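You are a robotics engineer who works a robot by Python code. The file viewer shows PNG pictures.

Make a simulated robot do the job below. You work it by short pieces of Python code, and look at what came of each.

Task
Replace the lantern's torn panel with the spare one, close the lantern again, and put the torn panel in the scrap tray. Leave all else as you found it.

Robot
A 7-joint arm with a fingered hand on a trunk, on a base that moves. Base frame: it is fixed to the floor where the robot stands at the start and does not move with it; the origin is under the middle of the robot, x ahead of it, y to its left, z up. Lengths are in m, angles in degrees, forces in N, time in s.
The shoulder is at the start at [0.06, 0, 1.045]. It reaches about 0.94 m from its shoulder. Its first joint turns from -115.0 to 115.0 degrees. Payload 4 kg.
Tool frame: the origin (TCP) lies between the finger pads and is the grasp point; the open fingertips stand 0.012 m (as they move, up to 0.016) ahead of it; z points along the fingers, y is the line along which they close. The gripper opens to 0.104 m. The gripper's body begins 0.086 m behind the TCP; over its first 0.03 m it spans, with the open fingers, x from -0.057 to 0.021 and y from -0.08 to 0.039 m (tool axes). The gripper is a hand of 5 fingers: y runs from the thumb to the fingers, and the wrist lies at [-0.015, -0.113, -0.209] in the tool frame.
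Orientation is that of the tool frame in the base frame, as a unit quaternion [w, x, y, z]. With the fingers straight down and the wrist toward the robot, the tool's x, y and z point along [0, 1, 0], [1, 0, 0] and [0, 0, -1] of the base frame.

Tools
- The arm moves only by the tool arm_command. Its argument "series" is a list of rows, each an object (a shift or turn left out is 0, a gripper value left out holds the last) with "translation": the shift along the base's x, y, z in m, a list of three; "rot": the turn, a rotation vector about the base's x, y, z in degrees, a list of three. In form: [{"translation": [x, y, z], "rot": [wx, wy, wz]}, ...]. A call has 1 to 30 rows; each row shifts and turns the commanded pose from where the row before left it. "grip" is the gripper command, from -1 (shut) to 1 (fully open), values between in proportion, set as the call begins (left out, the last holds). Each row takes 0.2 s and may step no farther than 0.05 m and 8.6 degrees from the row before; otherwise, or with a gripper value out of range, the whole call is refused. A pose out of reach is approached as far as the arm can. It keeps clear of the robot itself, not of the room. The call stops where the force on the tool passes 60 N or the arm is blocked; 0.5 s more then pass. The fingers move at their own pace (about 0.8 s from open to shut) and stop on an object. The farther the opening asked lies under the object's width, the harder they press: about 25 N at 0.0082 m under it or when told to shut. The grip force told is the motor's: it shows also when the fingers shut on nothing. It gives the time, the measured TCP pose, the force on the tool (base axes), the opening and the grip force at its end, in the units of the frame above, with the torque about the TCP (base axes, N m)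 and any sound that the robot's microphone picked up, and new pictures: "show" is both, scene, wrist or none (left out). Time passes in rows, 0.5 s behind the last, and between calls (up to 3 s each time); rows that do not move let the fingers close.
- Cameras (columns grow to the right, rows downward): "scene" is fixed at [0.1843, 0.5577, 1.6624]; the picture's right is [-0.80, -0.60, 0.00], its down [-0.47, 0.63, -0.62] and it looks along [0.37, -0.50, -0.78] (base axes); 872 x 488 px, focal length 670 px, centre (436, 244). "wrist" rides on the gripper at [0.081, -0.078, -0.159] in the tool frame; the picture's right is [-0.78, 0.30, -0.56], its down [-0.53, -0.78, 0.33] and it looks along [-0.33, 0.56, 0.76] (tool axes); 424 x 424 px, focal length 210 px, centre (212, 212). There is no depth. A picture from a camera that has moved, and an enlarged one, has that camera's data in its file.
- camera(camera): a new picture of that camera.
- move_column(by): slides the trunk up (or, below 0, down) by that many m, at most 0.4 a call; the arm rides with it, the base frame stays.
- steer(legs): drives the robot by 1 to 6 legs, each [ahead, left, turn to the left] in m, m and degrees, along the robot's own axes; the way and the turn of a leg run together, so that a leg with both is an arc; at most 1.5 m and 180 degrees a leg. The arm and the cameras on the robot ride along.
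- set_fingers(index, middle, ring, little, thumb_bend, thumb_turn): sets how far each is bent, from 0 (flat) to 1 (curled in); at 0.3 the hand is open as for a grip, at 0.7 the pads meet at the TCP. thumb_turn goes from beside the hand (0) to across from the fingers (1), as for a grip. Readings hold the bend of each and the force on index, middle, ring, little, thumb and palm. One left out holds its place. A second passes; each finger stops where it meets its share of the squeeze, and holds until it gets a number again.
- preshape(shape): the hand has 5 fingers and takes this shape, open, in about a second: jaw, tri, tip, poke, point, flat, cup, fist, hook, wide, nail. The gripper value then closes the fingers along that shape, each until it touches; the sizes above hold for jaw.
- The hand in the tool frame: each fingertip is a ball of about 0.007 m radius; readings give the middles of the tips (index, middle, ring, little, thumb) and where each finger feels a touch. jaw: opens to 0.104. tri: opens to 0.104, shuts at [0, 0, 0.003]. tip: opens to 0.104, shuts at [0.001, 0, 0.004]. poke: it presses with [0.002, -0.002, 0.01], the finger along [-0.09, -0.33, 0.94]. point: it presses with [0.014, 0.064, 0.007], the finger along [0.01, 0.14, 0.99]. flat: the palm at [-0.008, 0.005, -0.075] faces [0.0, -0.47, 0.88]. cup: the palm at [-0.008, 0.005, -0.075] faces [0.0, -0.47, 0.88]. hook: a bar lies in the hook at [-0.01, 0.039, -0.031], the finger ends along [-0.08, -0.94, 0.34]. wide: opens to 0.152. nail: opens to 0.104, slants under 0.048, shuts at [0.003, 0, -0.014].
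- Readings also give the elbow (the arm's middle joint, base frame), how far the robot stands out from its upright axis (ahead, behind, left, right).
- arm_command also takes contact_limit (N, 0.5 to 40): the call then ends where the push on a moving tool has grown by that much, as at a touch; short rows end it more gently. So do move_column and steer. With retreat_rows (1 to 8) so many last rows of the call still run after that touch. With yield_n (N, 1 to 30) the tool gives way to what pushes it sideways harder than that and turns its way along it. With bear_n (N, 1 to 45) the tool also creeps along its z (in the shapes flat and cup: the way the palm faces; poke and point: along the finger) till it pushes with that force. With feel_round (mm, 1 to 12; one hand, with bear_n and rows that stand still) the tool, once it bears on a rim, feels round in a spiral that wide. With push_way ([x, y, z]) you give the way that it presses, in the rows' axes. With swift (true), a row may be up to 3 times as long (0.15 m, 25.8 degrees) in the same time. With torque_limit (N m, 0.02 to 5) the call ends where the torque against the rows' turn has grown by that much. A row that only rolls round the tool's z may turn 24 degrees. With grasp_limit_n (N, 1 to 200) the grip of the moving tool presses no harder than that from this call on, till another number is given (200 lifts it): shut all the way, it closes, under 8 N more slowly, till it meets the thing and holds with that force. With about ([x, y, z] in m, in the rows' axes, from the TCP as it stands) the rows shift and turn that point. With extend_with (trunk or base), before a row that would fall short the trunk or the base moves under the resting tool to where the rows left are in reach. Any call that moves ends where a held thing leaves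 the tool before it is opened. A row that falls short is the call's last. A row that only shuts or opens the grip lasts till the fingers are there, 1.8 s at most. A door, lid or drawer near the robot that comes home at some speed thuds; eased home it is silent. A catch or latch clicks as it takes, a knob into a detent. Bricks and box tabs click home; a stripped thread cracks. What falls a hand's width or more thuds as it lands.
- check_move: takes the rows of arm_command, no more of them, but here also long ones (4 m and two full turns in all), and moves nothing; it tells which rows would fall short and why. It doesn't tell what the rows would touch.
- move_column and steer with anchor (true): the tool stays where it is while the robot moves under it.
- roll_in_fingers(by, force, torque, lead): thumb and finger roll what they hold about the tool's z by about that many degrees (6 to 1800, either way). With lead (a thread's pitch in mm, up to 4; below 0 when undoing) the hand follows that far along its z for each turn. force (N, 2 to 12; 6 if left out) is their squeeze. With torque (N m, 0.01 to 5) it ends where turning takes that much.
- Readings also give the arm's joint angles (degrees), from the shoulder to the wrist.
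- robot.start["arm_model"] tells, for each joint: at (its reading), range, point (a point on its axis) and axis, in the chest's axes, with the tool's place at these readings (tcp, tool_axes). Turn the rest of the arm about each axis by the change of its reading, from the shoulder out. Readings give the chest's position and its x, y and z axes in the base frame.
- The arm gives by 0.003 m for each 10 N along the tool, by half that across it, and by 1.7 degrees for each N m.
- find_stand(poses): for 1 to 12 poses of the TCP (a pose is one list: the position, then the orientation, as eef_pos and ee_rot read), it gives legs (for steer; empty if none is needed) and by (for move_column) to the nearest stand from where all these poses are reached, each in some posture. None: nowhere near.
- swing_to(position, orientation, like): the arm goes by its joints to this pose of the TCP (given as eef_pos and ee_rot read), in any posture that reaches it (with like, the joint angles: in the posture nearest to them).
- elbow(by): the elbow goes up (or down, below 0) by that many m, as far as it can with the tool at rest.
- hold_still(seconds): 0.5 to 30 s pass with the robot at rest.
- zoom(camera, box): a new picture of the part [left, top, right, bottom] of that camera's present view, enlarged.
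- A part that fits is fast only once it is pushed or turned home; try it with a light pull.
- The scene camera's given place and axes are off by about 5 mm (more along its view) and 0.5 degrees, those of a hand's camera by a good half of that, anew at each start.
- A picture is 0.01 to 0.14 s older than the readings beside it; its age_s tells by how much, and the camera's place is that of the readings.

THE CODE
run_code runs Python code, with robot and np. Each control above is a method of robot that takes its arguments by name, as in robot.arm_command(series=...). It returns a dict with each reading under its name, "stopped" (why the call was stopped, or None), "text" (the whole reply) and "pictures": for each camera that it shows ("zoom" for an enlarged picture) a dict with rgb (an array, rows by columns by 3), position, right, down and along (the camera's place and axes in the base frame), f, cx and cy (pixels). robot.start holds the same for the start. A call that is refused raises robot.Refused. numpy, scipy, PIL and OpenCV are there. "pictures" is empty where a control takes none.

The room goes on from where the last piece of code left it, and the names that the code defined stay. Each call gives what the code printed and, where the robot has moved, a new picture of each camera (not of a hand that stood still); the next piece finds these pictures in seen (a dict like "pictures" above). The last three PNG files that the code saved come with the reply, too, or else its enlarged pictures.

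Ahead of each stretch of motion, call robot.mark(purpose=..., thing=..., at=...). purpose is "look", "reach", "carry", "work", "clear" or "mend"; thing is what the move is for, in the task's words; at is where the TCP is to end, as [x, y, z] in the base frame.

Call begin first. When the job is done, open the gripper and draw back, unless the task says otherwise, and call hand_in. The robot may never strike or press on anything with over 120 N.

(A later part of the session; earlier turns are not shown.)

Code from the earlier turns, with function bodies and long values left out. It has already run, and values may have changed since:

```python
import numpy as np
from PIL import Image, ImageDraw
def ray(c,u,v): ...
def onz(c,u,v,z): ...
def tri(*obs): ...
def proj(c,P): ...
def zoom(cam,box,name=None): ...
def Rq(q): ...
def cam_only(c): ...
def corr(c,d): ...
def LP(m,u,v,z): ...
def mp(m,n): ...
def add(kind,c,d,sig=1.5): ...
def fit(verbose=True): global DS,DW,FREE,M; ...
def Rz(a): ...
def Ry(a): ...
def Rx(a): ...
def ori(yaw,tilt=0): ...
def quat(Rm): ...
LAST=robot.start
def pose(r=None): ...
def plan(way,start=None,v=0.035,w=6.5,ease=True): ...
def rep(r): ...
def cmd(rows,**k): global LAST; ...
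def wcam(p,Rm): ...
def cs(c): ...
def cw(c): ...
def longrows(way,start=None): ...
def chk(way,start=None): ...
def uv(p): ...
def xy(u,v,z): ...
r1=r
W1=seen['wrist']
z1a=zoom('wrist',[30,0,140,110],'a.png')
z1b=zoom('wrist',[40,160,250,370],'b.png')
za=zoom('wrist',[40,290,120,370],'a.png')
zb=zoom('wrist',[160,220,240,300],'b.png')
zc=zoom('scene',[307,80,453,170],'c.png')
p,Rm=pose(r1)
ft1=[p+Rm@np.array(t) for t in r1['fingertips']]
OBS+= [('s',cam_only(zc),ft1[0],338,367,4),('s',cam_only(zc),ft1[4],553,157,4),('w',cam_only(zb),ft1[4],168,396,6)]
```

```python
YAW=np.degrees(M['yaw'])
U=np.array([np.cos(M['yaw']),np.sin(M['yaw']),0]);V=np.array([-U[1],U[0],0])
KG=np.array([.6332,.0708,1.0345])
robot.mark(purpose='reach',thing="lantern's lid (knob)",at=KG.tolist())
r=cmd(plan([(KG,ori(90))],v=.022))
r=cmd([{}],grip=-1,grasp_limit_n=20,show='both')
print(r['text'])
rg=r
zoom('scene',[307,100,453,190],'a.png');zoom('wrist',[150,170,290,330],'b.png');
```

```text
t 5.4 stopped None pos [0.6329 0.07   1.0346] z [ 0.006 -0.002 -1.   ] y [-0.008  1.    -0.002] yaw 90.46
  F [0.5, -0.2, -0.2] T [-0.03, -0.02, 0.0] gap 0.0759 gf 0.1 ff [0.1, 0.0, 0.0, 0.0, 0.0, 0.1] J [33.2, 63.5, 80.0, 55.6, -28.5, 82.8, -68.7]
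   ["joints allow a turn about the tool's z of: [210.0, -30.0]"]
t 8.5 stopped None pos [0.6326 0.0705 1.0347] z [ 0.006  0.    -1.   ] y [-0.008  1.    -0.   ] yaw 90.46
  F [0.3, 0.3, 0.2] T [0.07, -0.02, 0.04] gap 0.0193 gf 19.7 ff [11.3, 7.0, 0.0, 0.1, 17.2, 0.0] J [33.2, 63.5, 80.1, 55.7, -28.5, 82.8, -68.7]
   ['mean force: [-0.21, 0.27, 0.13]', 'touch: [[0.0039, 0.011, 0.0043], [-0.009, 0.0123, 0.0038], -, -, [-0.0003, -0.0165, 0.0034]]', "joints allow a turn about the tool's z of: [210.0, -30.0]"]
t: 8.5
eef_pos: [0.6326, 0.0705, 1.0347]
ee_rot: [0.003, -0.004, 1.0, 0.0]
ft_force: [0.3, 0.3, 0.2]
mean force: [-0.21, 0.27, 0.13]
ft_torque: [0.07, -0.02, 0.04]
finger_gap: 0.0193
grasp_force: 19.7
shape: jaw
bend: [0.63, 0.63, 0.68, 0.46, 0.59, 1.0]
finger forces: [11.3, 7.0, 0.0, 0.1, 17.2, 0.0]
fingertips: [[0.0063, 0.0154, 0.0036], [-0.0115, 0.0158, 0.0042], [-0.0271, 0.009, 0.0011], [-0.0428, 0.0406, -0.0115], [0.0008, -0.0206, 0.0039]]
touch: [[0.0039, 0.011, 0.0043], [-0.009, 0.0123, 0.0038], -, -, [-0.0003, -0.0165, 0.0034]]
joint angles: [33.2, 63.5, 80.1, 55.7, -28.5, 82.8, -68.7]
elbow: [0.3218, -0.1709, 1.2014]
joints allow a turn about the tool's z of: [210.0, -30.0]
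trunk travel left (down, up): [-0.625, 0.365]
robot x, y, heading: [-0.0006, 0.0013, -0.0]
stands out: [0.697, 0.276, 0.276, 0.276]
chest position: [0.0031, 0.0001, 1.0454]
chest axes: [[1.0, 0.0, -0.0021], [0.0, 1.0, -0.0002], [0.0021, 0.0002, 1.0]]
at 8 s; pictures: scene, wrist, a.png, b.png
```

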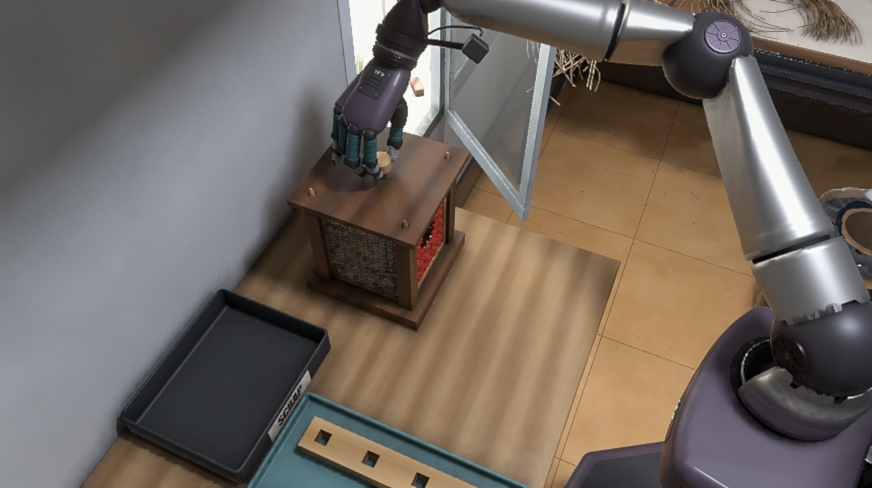

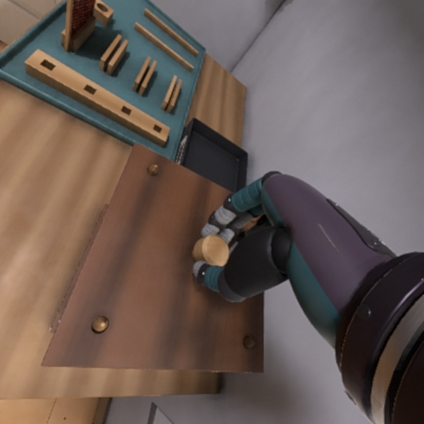

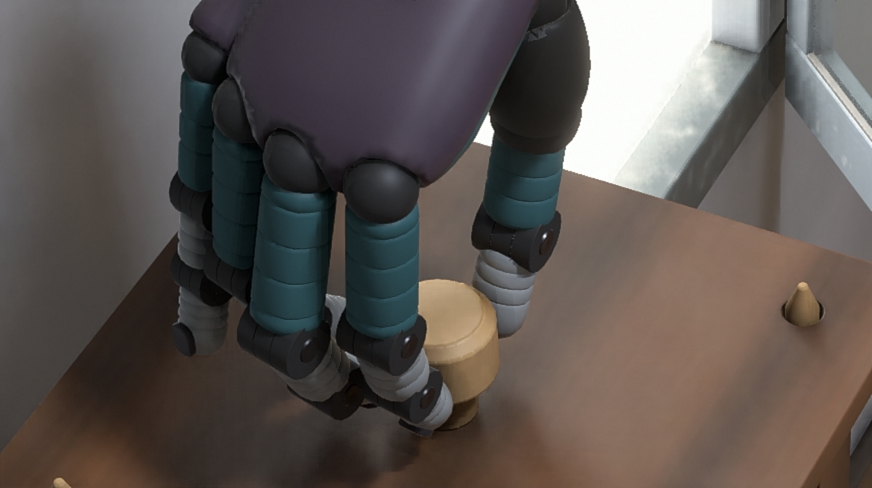

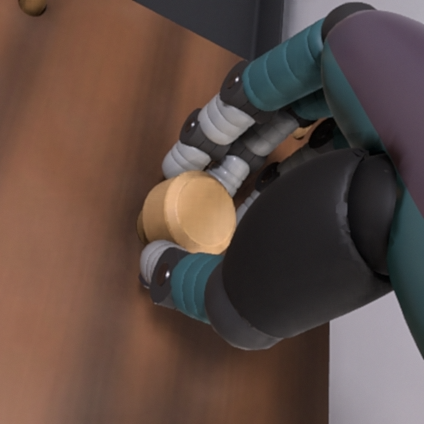

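```python
Wg=seen['wrist']
zgA=zoom('wrist',[35,295,115,375]); zgD=zoom('wrist',[105,130,185,210]); zgB=zoom('wrist',[200,305,280,385])
Image.fromarray(np.hstack([zgA['rgb'],zgD['rgb'],zgB['rgb']])).save('a.png')
robot.mark(purpose='carry',thing="lantern's lid",at=xy(.42,-.07,.836).tolist())
r=cmd([{'translation':[0,0,.005]}]*3+[{'translation':[0,0,.01]}]*2,contact_limit=9,show='both')
zlA=zoom('wrist',[35,295,115,375]); zlD=zoom('wrist',[105,130,185,210]); zlB=zoom('wrist',[200,305,280,385])
Image.fromarray(np.hstack([zlA['rgb'],zlD['rgb'],zlB['rgb']])).save('b.png')
zoom('scene',[270,80,490,340],'c.png');
```

```text
t 10.4 stopped None pos [0.6321 0.0719 1.0688] z [ 0.006 -0.002 -1.   ] y [-0.008  1.    -0.002] yaw 90.46
  F [0.6, -0.2, -2.3] T [-0.02, -0.01, 0.01] gap 0.0189 gf 19.5 ff [10.4, 7.0, 0.0, 0.0, 17.2, 0.0] J [31.4, 61.1, 80.4, 51.2, -27.2, 86.9, -68.0]
   ['touch: [[0.0035, 0.0114, 0.0036], [-0.0096, 0.0114, 0.0038], -, -, [0.0002, -0.0157, 0.0032]]', "joints allow a turn about the tool's z of: [200.0, -30.0]"]
at 10 s; pictures: scene, wrist, a.png, b.png, c.png
```

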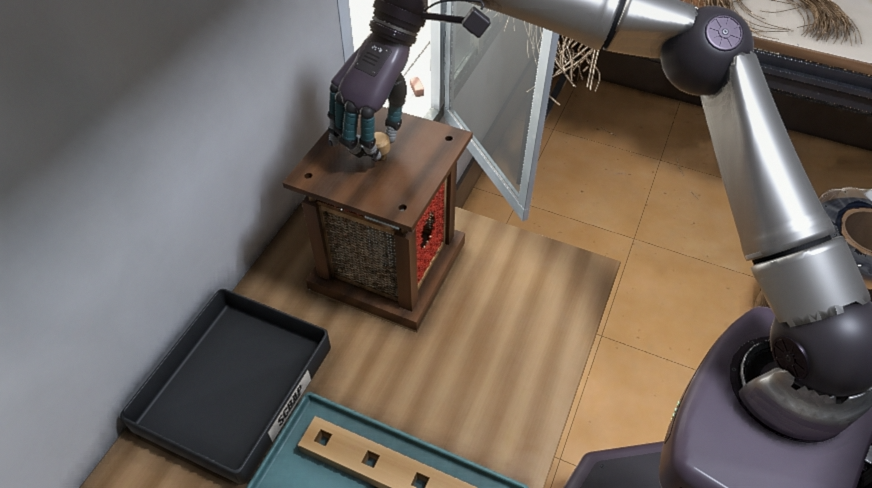

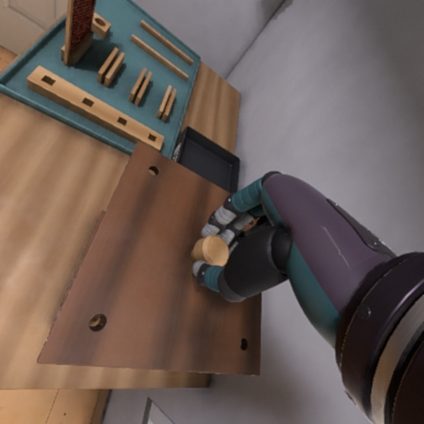

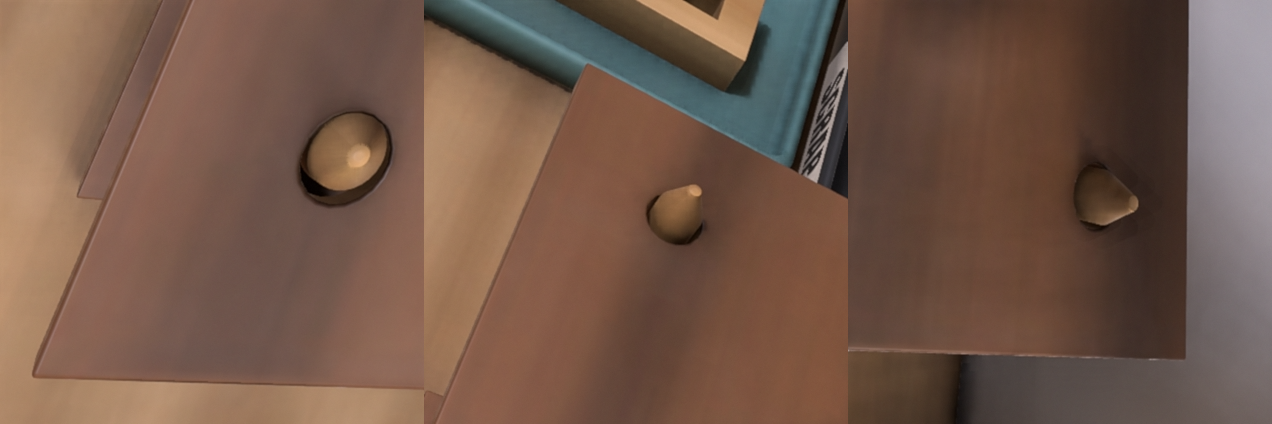

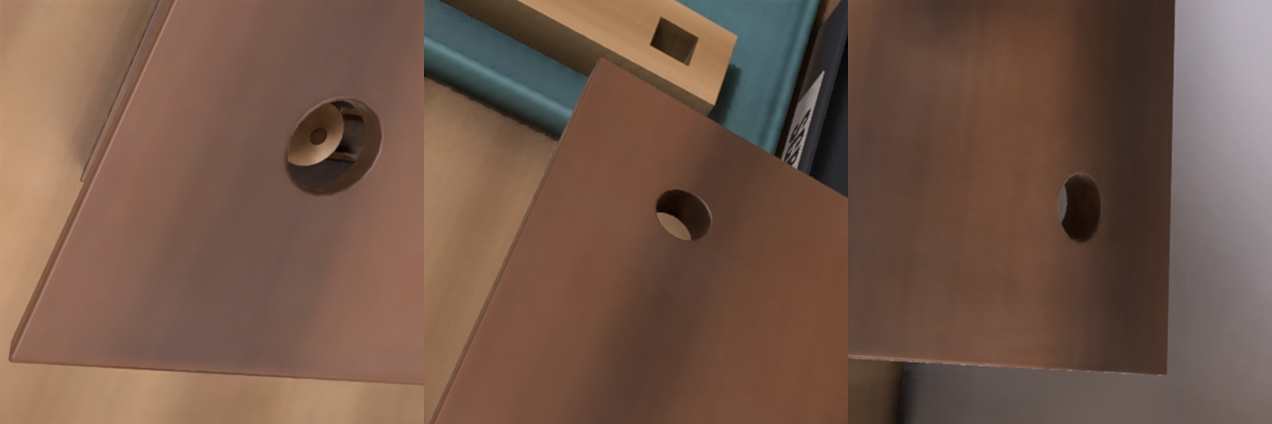

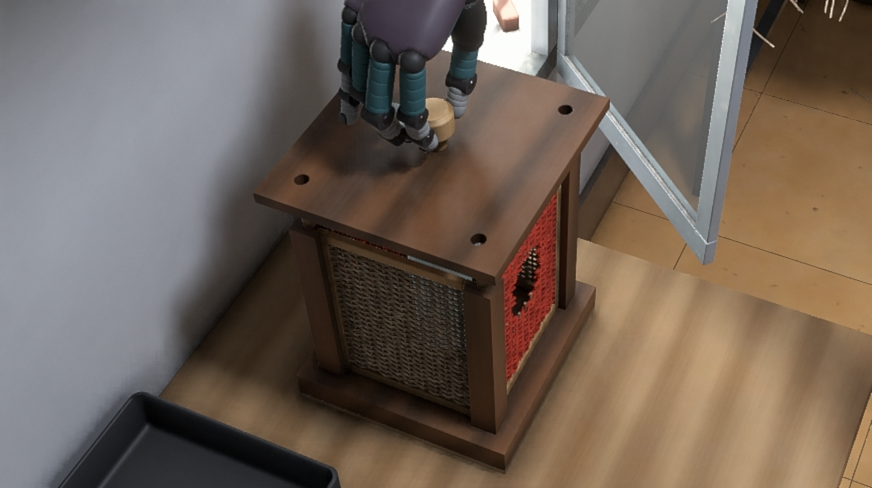

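```python
Rh=ori(90.0)
rows=plan([(xy(.56,-.07,1.085),Rh),(xy(.445,-.07,1.075),Rh),(xy(.414,-.07,1.01),Rh),(xy(.414,-.07,.852),Rh)],v=.032)
print(len(rows))
r=cmd(rows)
r=cmd([{'translation':[0,0,-.004]}]*7,contact_limit=2.5,show='both')
zoom('scene',[350,180,620,400],'a.png');
```

```text
15
t 13.8 stopped None pos [0.4201 0.0218 0.854 ] z [-0.006  0.    -1.   ] y [ 0.004  1.    -0.   ] yaw 89.77
  F [0.4, -0.4, -2.1] T [-0.02, 0.05, 0.0] gap 0.0189 gf 20.2 ff [10.4, 8.4, 0.0, 0.1, 17.6, 0.0] J [68.2, 66.7, 77.1, 113.2, -35.4, 50.8, -69.7]
   ['touch: [[0.0043, 0.0114, 0.0038], [-0.0098, 0.0116, 0.0042], -, -, [-0.0012, -0.0169, 0.0034]]', "joints allow a turn about the tool's z of: [100.0, -150.0]"]
t 15.7 stopped stopped in row 7: the force on the tool changed by as much as was asked; the commanded pose now lies on the row's line, as far along as the tool got pos [0.4198 0.0223 0.8338] z [-0.002 -0.002 -1.   ] y [ 0.002  1.    -0.002] yaw 89.89
  F [0.6, 0.2, -1.1] T [0.0, 0.02, -0.02] gap 0.019 gf 19.9 ff [10.2, 9.2, 0.0, 0.1, 17.5, 0.0] J [67.3, 68.0, 74.4, 113.3, -37.0, 48.8, -70.4]
   ['touch: [[0.0028, 0.0101, 0.0043], [-0.0095, 0.0106, 0.0037], -, -, [-0.0027, -0.0182, 0.0038]]', "joints allow a turn about the tool's z of: [360.0, -150.0]", "stopped in row 7: the force on the tool changed by as much as was asked; the commanded pose now lies on the row's line, as far along as the tool got"]
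at 16 s; pictures: scene, wrist, a.png
```

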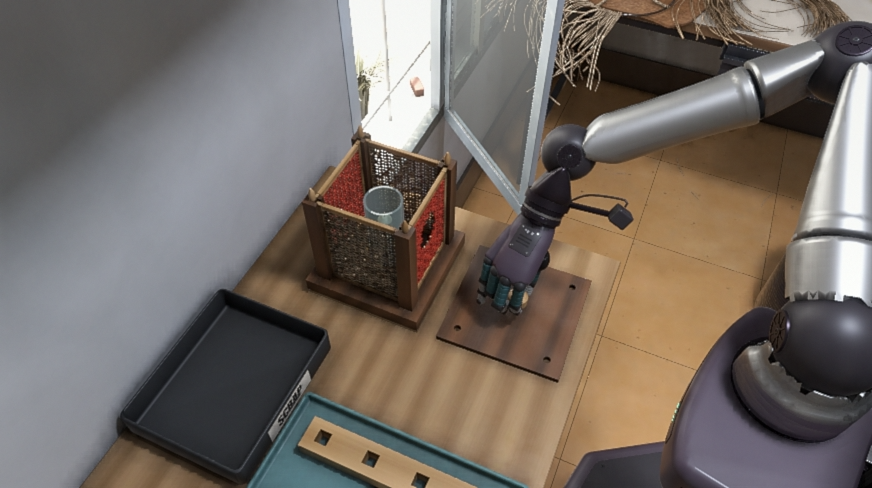

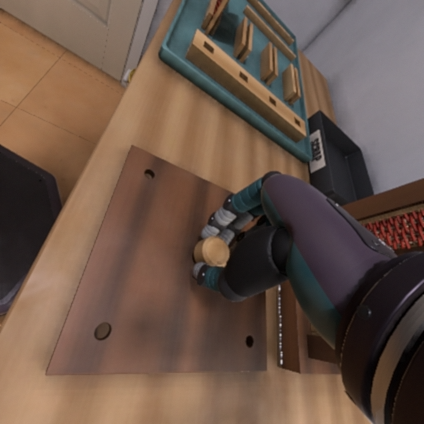

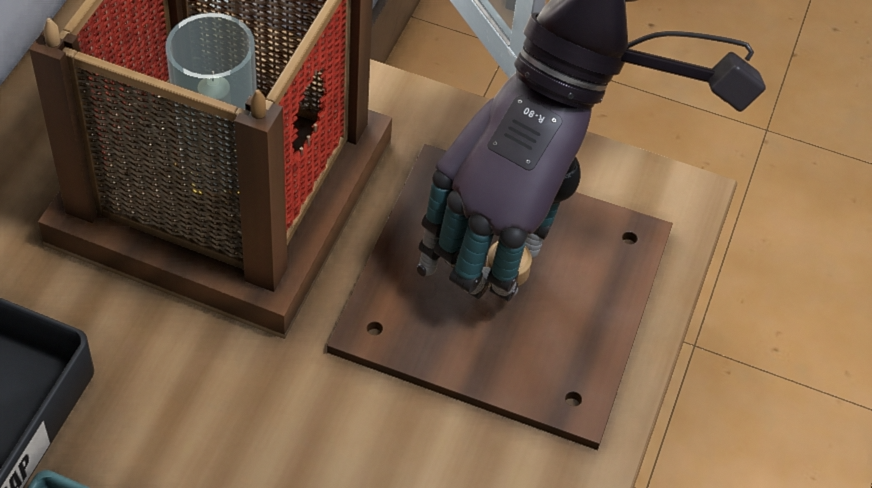

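```python
rset=LAST; W3=seen['wrist']; S3=seen['scene']
zo1=zoom('scene',[296,122,466,250],'a.png')
zo2=zoom('scene',[370,150,516,240],'b.png')
zo3=zoom('scene',[350,220,496,335],'c.png')
```

```text
at 16 s; pictures: a.png, b.png, c.png
```

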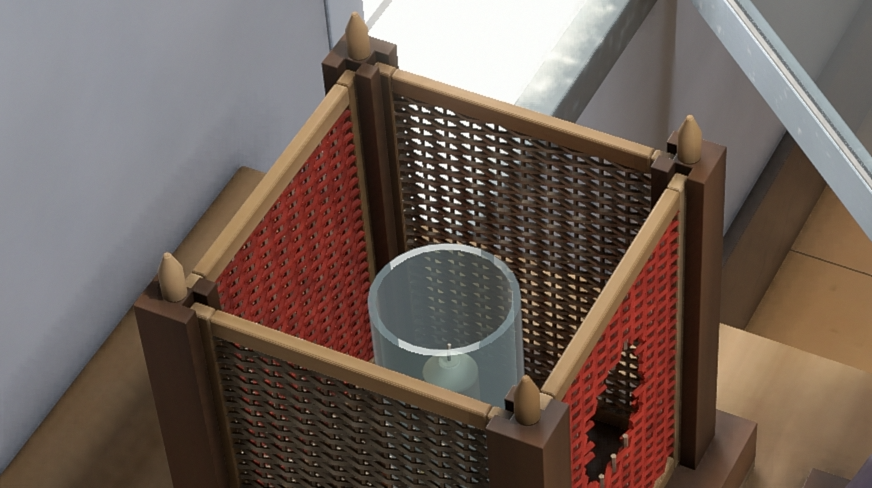

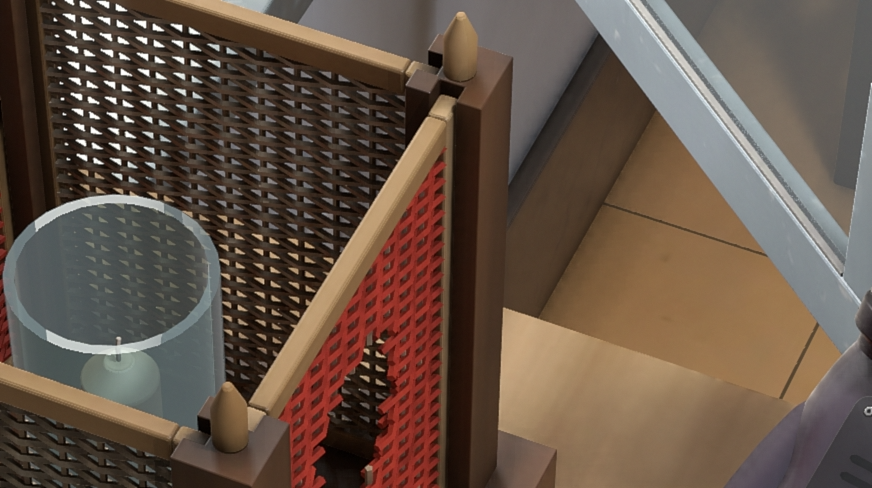

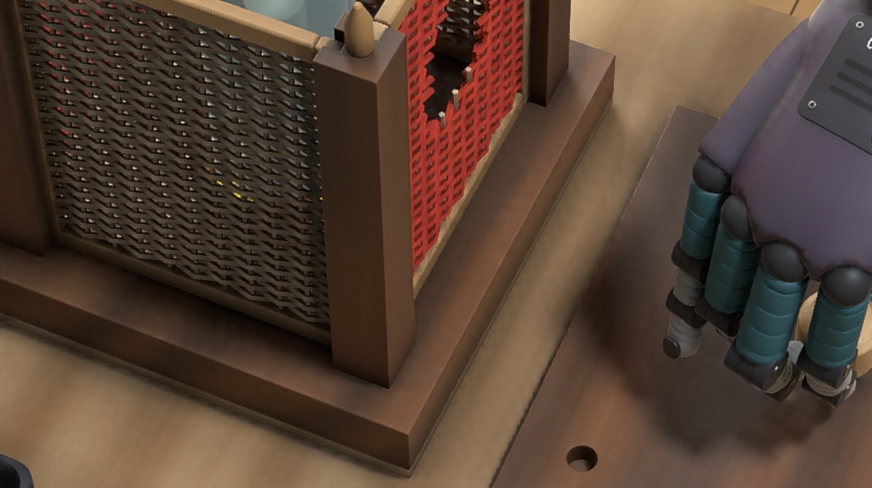

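```python
C0=LP(M,0,0,0)
def loc(p): return np.array([(p-C0)@U,(p-C0)@V,p[2]])
def onplane(c,u,v,n,d):
    p,dr=ray(c,u,v); return p+dr*(d-p@n)/(dr@n)
for n,q in {'postA outer corner':(513,58),'postA front-inner':(484,88),'postA lip':(464,83),'postA g out':(468,86),'postA g in':(438,78),'postA inner corner':(407,85),'postD outer':(256,487),'postD front in':(290,423),'postD g':(266,416),'postD side':(172,457)}.items():
    print(n,loc(onz(cs(zo2),*q,1.0003)))
for n,q in {'pinA':(689,117),'pinB':(356,14),'pinC':(167,255),'pinD':(527,377)}.items():
    print(n,loc(onz(cs(zo1),*q,1.0199)))
for n,q in {'panel top A end':(445,101),'panel top near D':(262,398),'p in':(250,398),'p out':(270,404)}.items():
    print(n,loc(onplane(cs(zo2),*q,U,C0@U-.07)), loc(onz(cs(zo2),*q,.997)))
for z in (.93,.94,.95,.96): print('glass',z,loc(onz(cs(zo1),445,299,z)),loc(onz(cs(zo1),368,299,z)))
zp=zoom('scene',[430,150,470,180],'a.png')
zq=zoom('scene',[390,210,430,240],'b.png')
print(zp['f'])
```

```text
postA outer corner [-0.0816 -0.08    1.0003]
postA front-inner [-0.079  -0.0664  1.0003]
postA lip [-0.0735 -0.066   1.0003]
postA g out [-0.0749 -0.0654  1.0003]
postA g in [-0.0665 -0.0649  1.0003]
postA inner corner [-0.0601 -0.0591  1.0003]
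postD outer [-0.0826  0.0816  1.0003]
postD front in [-0.0815  0.0599  1.0003]
postD g [-0.0752  0.0603  1.0003]
postD side [-0.0601  0.0814  1.0003]
pinA [-0.07   -0.0702  1.0199]
pinB [ 0.0696 -0.0702  1.0199]
pinC [0.07   0.0705 1.0199]
pinD [-0.0705  0.0699  1.0199]
panel top A end [-0.07   -0.0615  0.9962] [-0.0703 -0.0608  0.997 ]
panel top near D [-0.07    0.0518  0.9956] [-0.0705  0.0529  0.997 ]
p in [-0.07    0.0583  1.0024] [-0.0679  0.0541  0.997 ]
p out [-0.07    0.0475  0.9888] [-0.0732  0.0538  0.997 ]
glass 0.93 [ 0.0132 -0.0233  0.93  ] [ 0.041  -0.0108  0.93  ]
glass 0.94 [ 0.0085 -0.0153  0.94  ] [ 0.0359 -0.0029  0.94  ]
glass 0.95 [ 0.0038 -0.0072  0.95  ] [0.0308 0.005  0.95  ]
glass 0.96 [-0.0009  0.0008  0.96  ] [0.0258 0.0129 0.96  ]
10726.2
at 16 s; pictures: a.png, b.png
```

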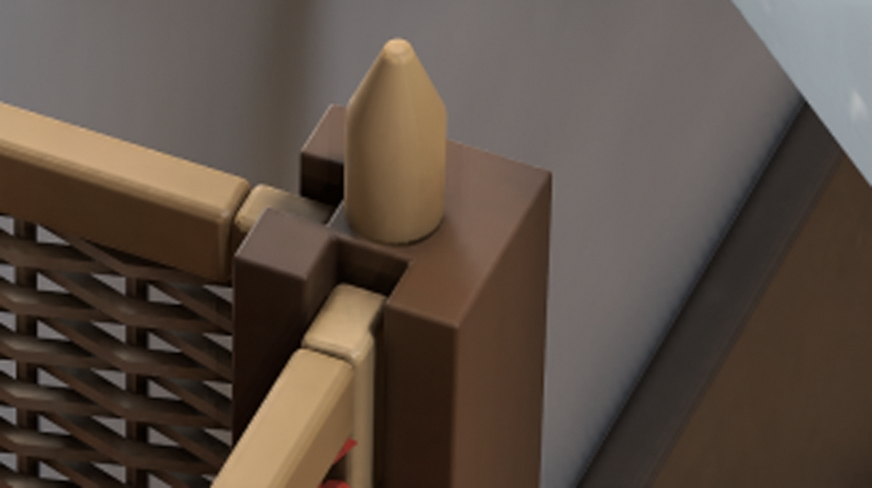

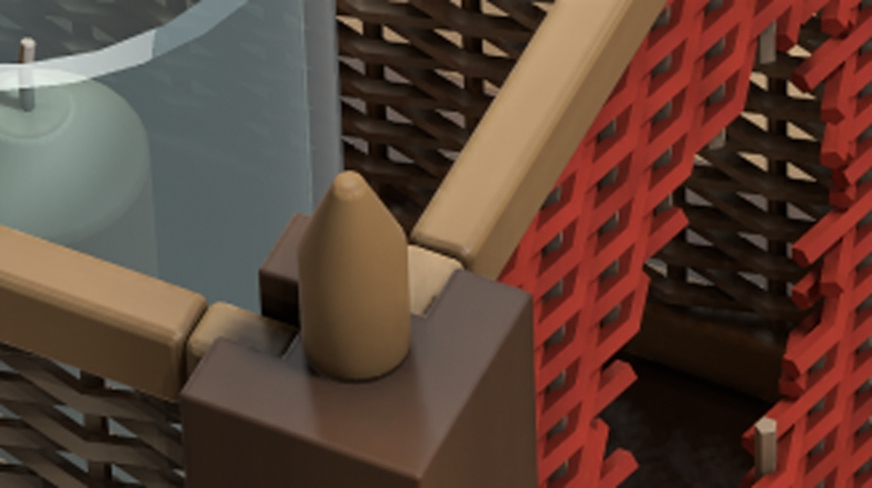

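```python
for n,q in {'outer':(551,173),'front-in':(456,326),'lip out':(385,304),'groove bottom out':(411,260),'groove bottom in':(333,237),'lip in':(304,280),'inner corner':(235,258),'pin base c':(396,213),'pin l':(346,213),'pin r':(445,213)}.items():
    print(n,loc(onz(cs(zp),*q,1.0003)))
for z in (.997,.998,.999):
  for n,q in {'p end in':(338,283),'p end out':(388,297),'rail in':(300,347),'rail out':(358,365)}.items(): print(z,n,loc(onz(cs(zp),*q,z)))
for n,q in {'front-in':(532,292),'lip out':(460,269),'gb out':(425,316),'lip in':(301,212),'outer':(420,478)}.items():
    print('D',n,loc(onz(cs(zq),*q,1.0003)))
for n,q in {'rail in':(411,235),'rail out':(471,260)}.items(): print(n,loc(onz(cs(zq),*q,.998)))
print('panel bottom',loc(onplane(cs(zo3),415,300,U,C0@U-.073)),loc(onplane(cs(zo3),527,102,U,C0@U-.073)))
print('post bottom',loc(onplane(cs(zo3),389,387,U,C0@U-.082)),loc(onplane(cs(zo3),546,105,U,C0@U-.082)))
print('side panel bottom',loc(onplane(cs(zo3),200,297,V,C0@V+.073)))
```

```text
outer [-0.0815 -0.0803  1.0003]
front-in [-0.0813 -0.0588  1.0003]
lip out [-0.0745 -0.0587  1.0003]
groove bottom out [-0.0744 -0.0648  1.0003]
groove bottom in [-0.0669 -0.0646  1.0003]
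lip in [-0.0667 -0.0586  1.0003]
inner corner [-0.0599 -0.0586  1.0003]
pin base c [-0.0708 -0.0698  1.0003]
pin l [-0.0667 -0.0679  1.0003]
pin r [-0.0748 -0.0716  1.0003]
0.997 p end in [-0.0683 -0.0626  0.997 ]
0.997 p end out [-0.0731 -0.0628  0.997 ]
0.997 rail in [-0.0684 -0.0537  0.997 ]
0.997 rail out [-0.0741 -0.0538  0.997 ]
0.998 p end in [-0.0687 -0.0616  0.998 ]
0.998 p end out [-0.0735 -0.0618  0.998 ]
0.998 rail in [-0.0688 -0.0528  0.998 ]
0.998 rail out [-0.0745 -0.0529  0.998 ]
0.999 p end in [-0.0691 -0.0607  0.999 ]
0.999 p end out [-0.0739 -0.0609  0.999 ]
0.999 rail in [-0.0692 -0.0519  0.999 ]
0.999 rail out [-0.0748 -0.0519  0.999 ]
D front-in [-0.0814  0.0599  1.0003]
D lip out [-0.0749  0.0601  1.0003]
D gb out [-0.0745  0.0659  1.0003]
D lip in [-0.0602  0.0599  1.0003]
D outer [-0.0815  0.0817  1.0003]
rail in [-0.0687  0.0567  0.998 ]
rail out [-0.0744  0.0571  0.998 ]
panel bottom [-0.073   0.0416  0.8281] [-0.073  -0.0604  0.8276]
post bottom [-0.082   0.0825  0.8333] [-0.082  -0.0576  0.8334]
side panel bottom [-0.0017  0.073   0.8292]
at 16 s; pictures: none, as the robot has not moved
```

```python
zt1=zoom('scene',[190,280,340,380],'a.png')
zt2=zoom('scene',[110,390,270,488],'b.png')
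zt3=zoom('wrist',[290,100,390,200],'c.png')
```

```text
at 16 s; pictures: a.png, b.png, c.png
```

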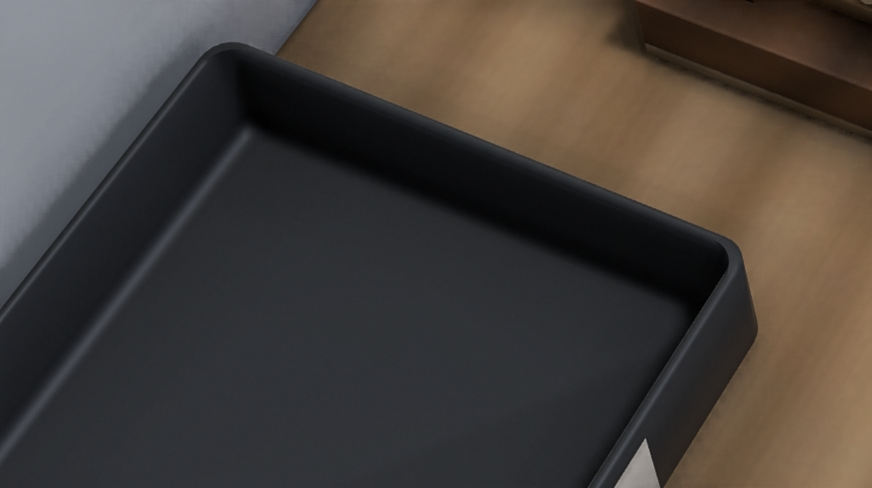

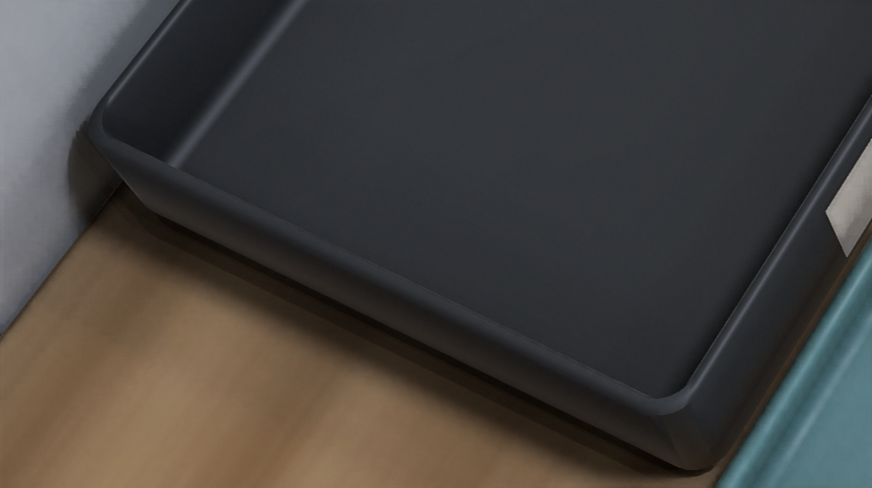

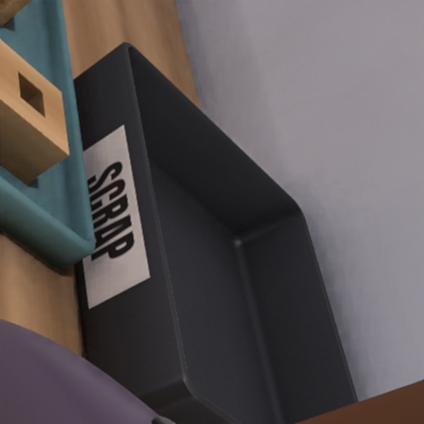

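```python
print('rim front +v',[ (uv(a),e) for a,e in [tri((cs(zt2),682,404),(cw(zt3),127,44))]])
print('rim back +v',[ (uv(a),e) for a,e in [tri((cs(zt2),97,128),(cw(zt3),301,209))]])
print('rim front -v',[ (uv(a),e) for a,e in [tri((cs(zt1),733,247),(cw(zt3),186,386))]])
for zr in (.835,.84):
  for n,c,q in [('back outer',zt1,(100,187)),('back inner',zt1,(112,190)),('front inner',zt1,(660,372)),('front outer',zt1,(672,376)),('-v outer',zt1,(480,137)),('-v inner',zt1,(476,148)),('front inner2',zt2,(780,232)),('back inner2',zt2,(145,50)),('+v inner',zt2,(400,272))]:
    print(zr,n,uv(onz(cs(c),*q,zr)))
for n,c,q in [('floor back -v corner',zt1,(249,128)),('floor back',zt1,(100,318)),('floor back2',zt2,(230,90)),('floor -v',zt1,(500,222))]:
    print(n,uv(onz(cs(c),*q,.805)))
print('floor back +v',uv(onz(cw(zt3),238,241,.805)))
print('front foot',uv(onz(cs(zt1),720,395,.801)))
# spare
for n,q,z in [('spare foot',(135,304),.806),('cheek front foot',(161,309),.806),('cheek far foot',(234,212),.806)]:
    print(n,uv(onz(cw(z1a),*q,z)))
for z in (.97,.975,.98): print(uv(onz(cw(z1a),155,6,z)))
```

```text
rim front +v [(array([0.6461, 0.3217, 0.8455]), array([0.0016, 0.0016]))]
rim back +v [(array([0.829 , 0.3226, 0.8456]), array([0.0015, 0.0015]))]
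rim front -v [(array([0.6482, 0.1005, 0.8447]), array([0.0008, 0.0008]))]
0.835 back outer [0.838 0.155 0.835]
0.835 back inner [0.8341 0.1544 0.835 ]
0.835 front inner [0.651  0.1408 0.835 ]
0.835 front outer [0.6472 0.1405 0.835 ]
0.835 -v outer [0.7432 0.0926 0.835 ]
0.835 -v inner [0.7421 0.0965 0.835 ]
0.835 front inner2 [0.6516 0.2715 0.835 ]
0.835 back inner2 [0.8377 0.298  0.835 ]
0.835 +v inner [0.7356 0.3209 0.835 ]
0.84 back outer [0.8348 0.1571 0.84  ]
0.84 back inner [0.8309 0.1565 0.84  ]
0.84 front inner [0.6489 0.143  0.84  ]
0.84 front outer [0.6451 0.1427 0.84  ]
0.84 -v outer [0.7405 0.0951 0.84  ]
0.84 -v inner [0.7395 0.099  0.84  ]
0.84 front inner2 [0.6495 0.2729 0.84  ]
0.84 back inner2 [0.8345 0.2993 0.84  ]
0.84 +v inner [0.733 0.322 0.84 ]
floor back -v corner [0.8277 0.1049 0.805 ]
floor back [0.8285 0.1811 0.805 ]
floor back2 [0.8272 0.2906 0.805 ]
floor -v [0.7361 0.1022 0.805 ]
floor back +v [0.8399 0.3309 0.805 ]
front foot [0.6448 0.1254 0.801 ]
spare foot [0.3614 0.3215 0.806 ]
cheek front foot [0.3726 0.3286 0.806 ]
cheek far foot [0.3725 0.4424 0.806 ]
[0.3649 0.3255 0.97  ]
[0.3679 0.3176 0.975 ]
[0.3708 0.3096 0.98  ]
at 16 s; pictures: none, as the robot has not moved
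```

```python
LIDSET=pose(rset)[0].copy()
uc,vc=C0@U,C0@V
RP=ori(YAW)
PG=xy(uc-.0708,vc+.003,.9915)
print(PG,uv(PG),uc,vc)
robot.mark(purpose='clear',thing="lantern's lid",at=(LIDSET+[0,0,.05]).tolist())
r=cmd([{},{},{'translation':[0,0,.012]},{'translation':[0,0,.028]}],grip=0.0)
robot.mark(purpose='reach',thing="torn panel",at=PG.tolist())
rows=plan([(xy(.43,-.07,.98),ori(58)),(xy(.49,-.069,1.045),ori(30)),(PG+[0,0,.045],RP)],w=7.5)
r=cmd(rows,grip=-0.3,show='both')
r4=r
```

```text
[0.5655 0.0582 0.9915] [ 0.5645 -0.0672  0.9915] 0.6353072531949834 -0.07021455954475
t 17.9 stopped None pos [0.4213 0.0216 0.8748] z [-0.004  0.002 -1.   ] y [0.002 1.    0.002] yaw 89.89
  F [-1.0, -0.1, 0.0] T [0.02, 0.02, 0.02] gap 0.0523 gf 0.1 ff [0.0, 0.1, 0.0, 0.0, 0.2, 0.1] J [69.1, 64.6, 79.5, 112.9, -33.0, 52.8, -69.6]
   ["joints allow a turn about the tool's z of: [80.0, -150.0]"]
t 21.0 stopped None pos [0.5643 0.0608 1.0367] z [-0.0078 -0.0066 -0.9999] y [ 0.9753  0.2207 -0.0091] yaw 12.75
  F [0.0, -0.7, -0.4] T [0.04, -0.01, 0.02] gap 0.0381 gf 0.1 ff [0.1, 0.0, 0.0, 0.1, 0.0, 0.1] J [43.7, 20.5, 57.4, 100.8, -25.5, 32.7, 10.7]
   ["joints allow a turn about the tool's z of: [150.0, -130.0]"]
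at 21 s; pictures: scene, wrist
```

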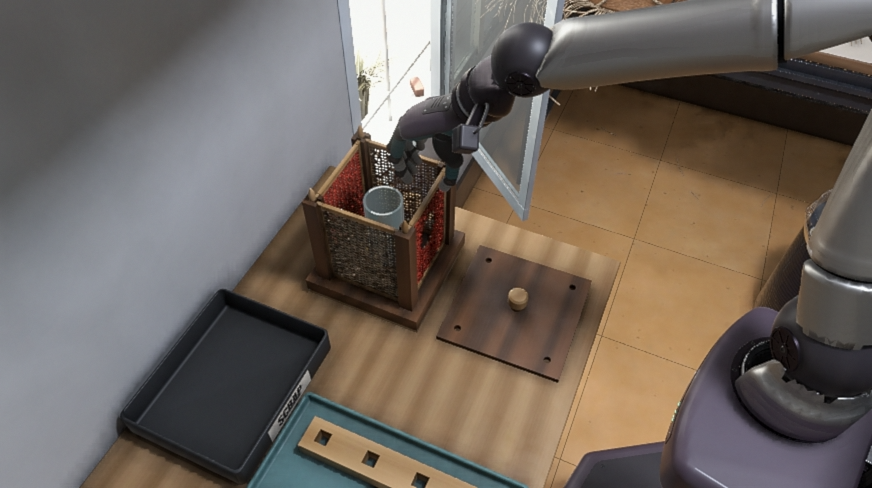

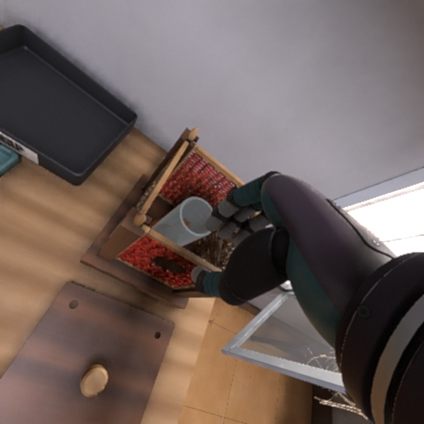

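```python
W4=seen['wrist']
z4a=zoom('wrist',[110,190,230,310]); z4b=zoom('wrist',[150,110,230,190]); z4c=zoom('scene',[370,120,516,240])
def overlay(z,c,pts,name,scale=1):
    im=Image.fromarray(z['rgb']); 
    if scale!=1: im=im.resize((im.width*scale,im.height*scale),Image.LANCZOS)
    d=ImageDraw.Draw(im)
    for q in pts:
        u,v=(proj(c,q)+.5)*scale-.5; d.ellipse([u-2,v-2,u+2,v+2],outline=(0,255,0))
    im.save(name)
p,Rm=pose(); tips=[p+Rm@np.array(t) for t in LAST['fingertips']]
pts=[mp(M,'pin'+k) for k in 'ABCD']+[mp(M,'base'+k) for k in 'ABCD']+[LP(M,-.0708,v,.997) for v in np.linspace(-.05,.05,6)]+tips
overlay(z4a,cw(z4a),pts,'a.png',2);overlay(z4b,cw(z4b),pts,'b.png',2);overlay(z4c,cs(z4c),pts,'c.png')
print([loc(t) for t in tips])
```

```text
[array([-0.046 ,  0.0118,  1.0334]), array([-0.045 , -0.0051,  1.0325]), array([-0.0457, -0.0213,  1.0362]), array([-0.0436, -0.0369,  1.0482]), array([-0.0977,  0.0056,  1.0345])]
at 21 s; pictures: a.png, b.png, c.png
```

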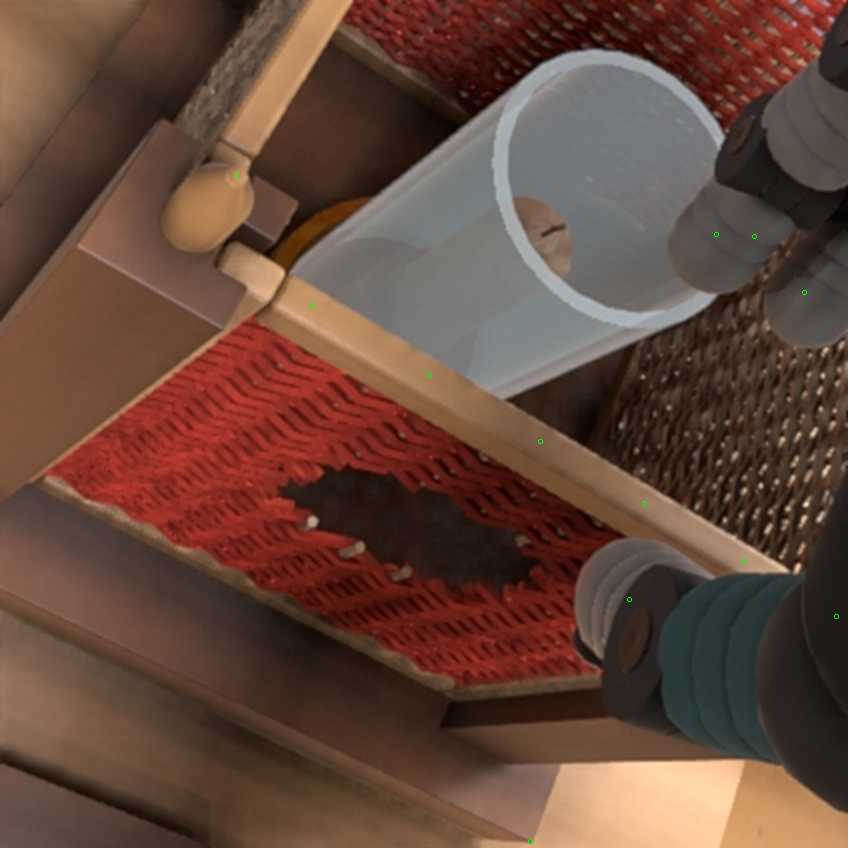

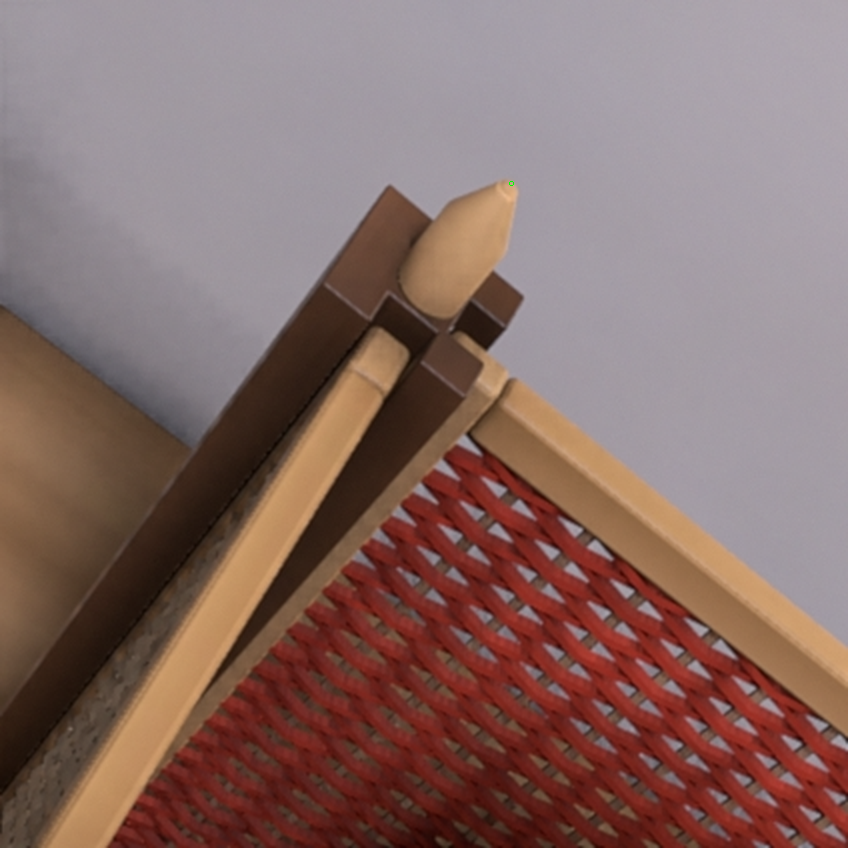

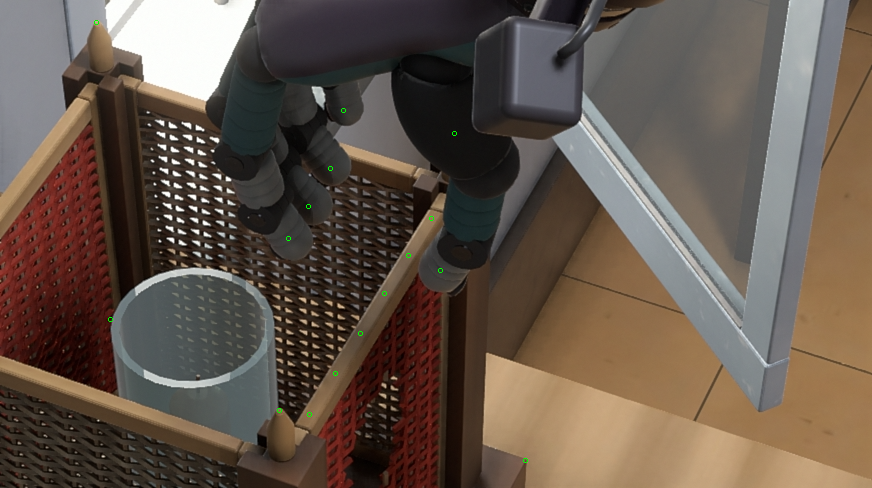

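```python
add('w',z4a,{'pinD':(118.3,88.3),'baseA':(265.5,421)},1.2); add('w',z4b,{'pinC':(253.3,94.3)},1.5)
OBS+= [('s',cam_only(z4c),tips[0],291,239,3),('s',cam_only(z4c),tips[4],441,271,3),('s',cam_only(z4c),tips[3],344,107,3)]
r=cmd(plan([(PG,RP)],v=.018))
r=cmd([{}],grip=-1,grasp_limit_n=20,show='both')
print(r['fingertips'])
rpg=r
z5a=zoom('wrist',[120,170,270,320],'a.png'); z5c=zoom('scene',[370,120,516,240],'c.png')
```

```text
t 22.3 stopped None pos [0.5667 0.0569 0.9892] z [ 0.0025  0.0031 -1.    ] y [0.9769 0.2137 0.0031] yaw 12.34
  F [0.6, -0.5, 0.2] T [0.03, 0.02, 0.05] gap 0.0381 gf 0.0 ff [0.0, 0.0, 0.0, 0.0, 0.0, 0.0] J [38.9, 23.0, 50.8, 105.2, -30.5, 24.6, 15.3]
   ["joints allow a turn about the tool's z of: [170.0, -140.0]"]
t 24.5 stopped None pos [0.566  0.0576 0.9905] z [ 0.0041  0.0019 -1.    ] y [0.9763 0.2165 0.0044] yaw 12.5
  F [0.1, 0.3, -0.2] T [0.02, 0.01, 0.06] gap 0.0 gf 20.3 ff [11.4, 4.3, 3.2, 0.0, 18.8, 0.0] J [38.9, 23.2, 50.9, 105.1, -30.5, 24.6, 15.1]
   ['mean force: [-0.03, -0.04, 0.14]', 'touch: [[0.0056, 0.0013, 0.0043], [-0.0121, 0.0007, 0.0024], [-0.0279, 0.0, 0.0012], -, [-0.0001, -0.0049, 0.0036]]', "joints allow a turn about the tool's z of: [170.0, -140.0]"]
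[[0.006, 0.0045, 0.004], [-0.0121, 0.0062, 0.003], [-0.0273, 0.0051, 0.0014], [-0.0434, 0.0017, -0.0123], [0.0006, -0.0101, 0.0027]]
at 25 s; pictures: scene, wrist, a.png, c.png
```

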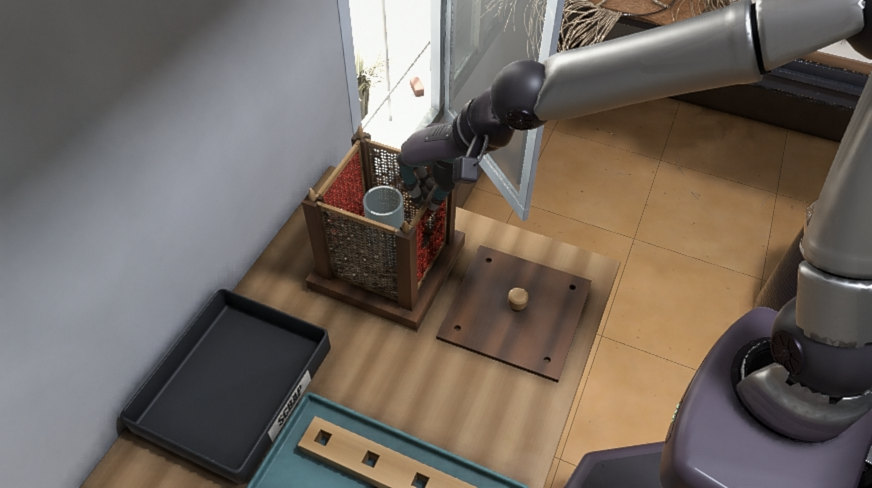

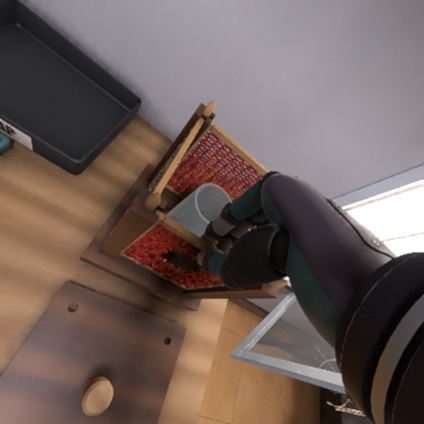

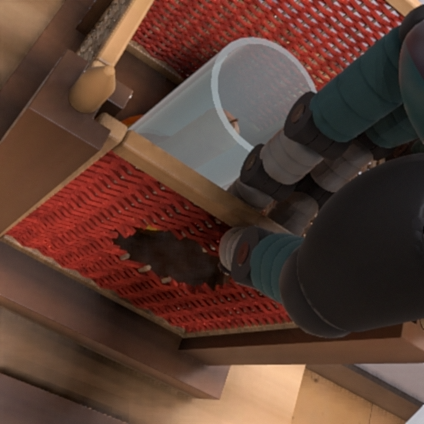

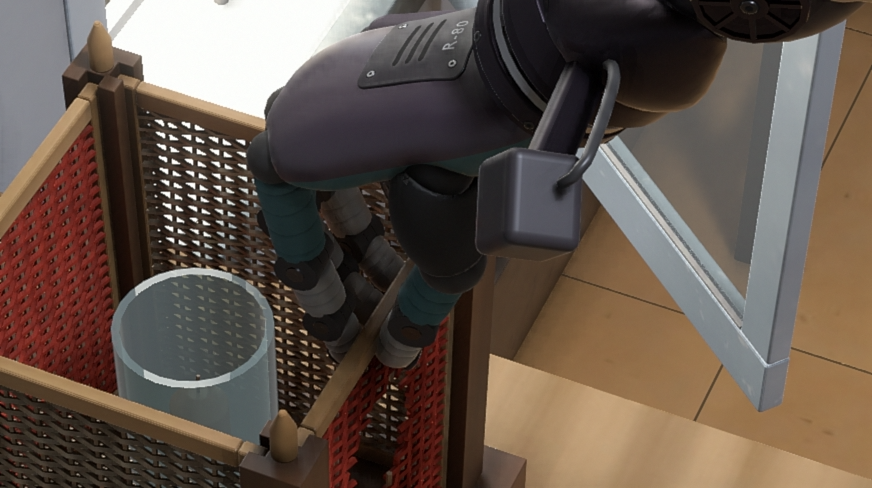

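```python
robot.mark(purpose='work',thing="torn panel",at=(PG+[0,0,.18]).tolist())
r=cmd([{'translation':[0,0,.01]}]*18,contact_limit=6,show='both')
print(r['fingertips'])
rpo=r
z6a=zoom('wrist',[70,190,230,350],'a.png'); z6c=zoom('scene',[330,40,530,260],'c.png'); z6b=zoom('scene',[385,150,475,240],'b.png')
```

```text
t 32.2 stopped None pos [0.5656 0.0565 1.1712] z [ 0.0041  0.0019 -1.    ] y [0.9769 0.2137 0.0044] yaw 12.34
  F [0.7, 0.3, -1.1] T [0.01, 0.02, 0.01] gap 0.0 gf 20.1 ff [14.5, 3.0, 2.6, 0.0, 20.2, 0.0] J [51.7, 15.3, 67.0, 84.3, -15.6, 52.3, 2.8]
   ['touch: [[0.0065, 0.0024, 0.003], [-0.0099, -0.0004, 0.0033], [-0.027, -0.0008, 0.0006], -, [-0.0002, -0.0053, 0.0035]]', "joints allow a turn about the tool's z of: [110.0, -100.0]"]
[[0.0046, 0.0056, 0.0044], [-0.0106, 0.0061, 0.0037], [-0.0275, 0.0042, 0.0005], [-0.0434, 0.0017, -0.0123], [0.0005, -0.009, 0.0018]]
at 32 s; pictures: scene, wrist, a.png, c.png, b.png
```

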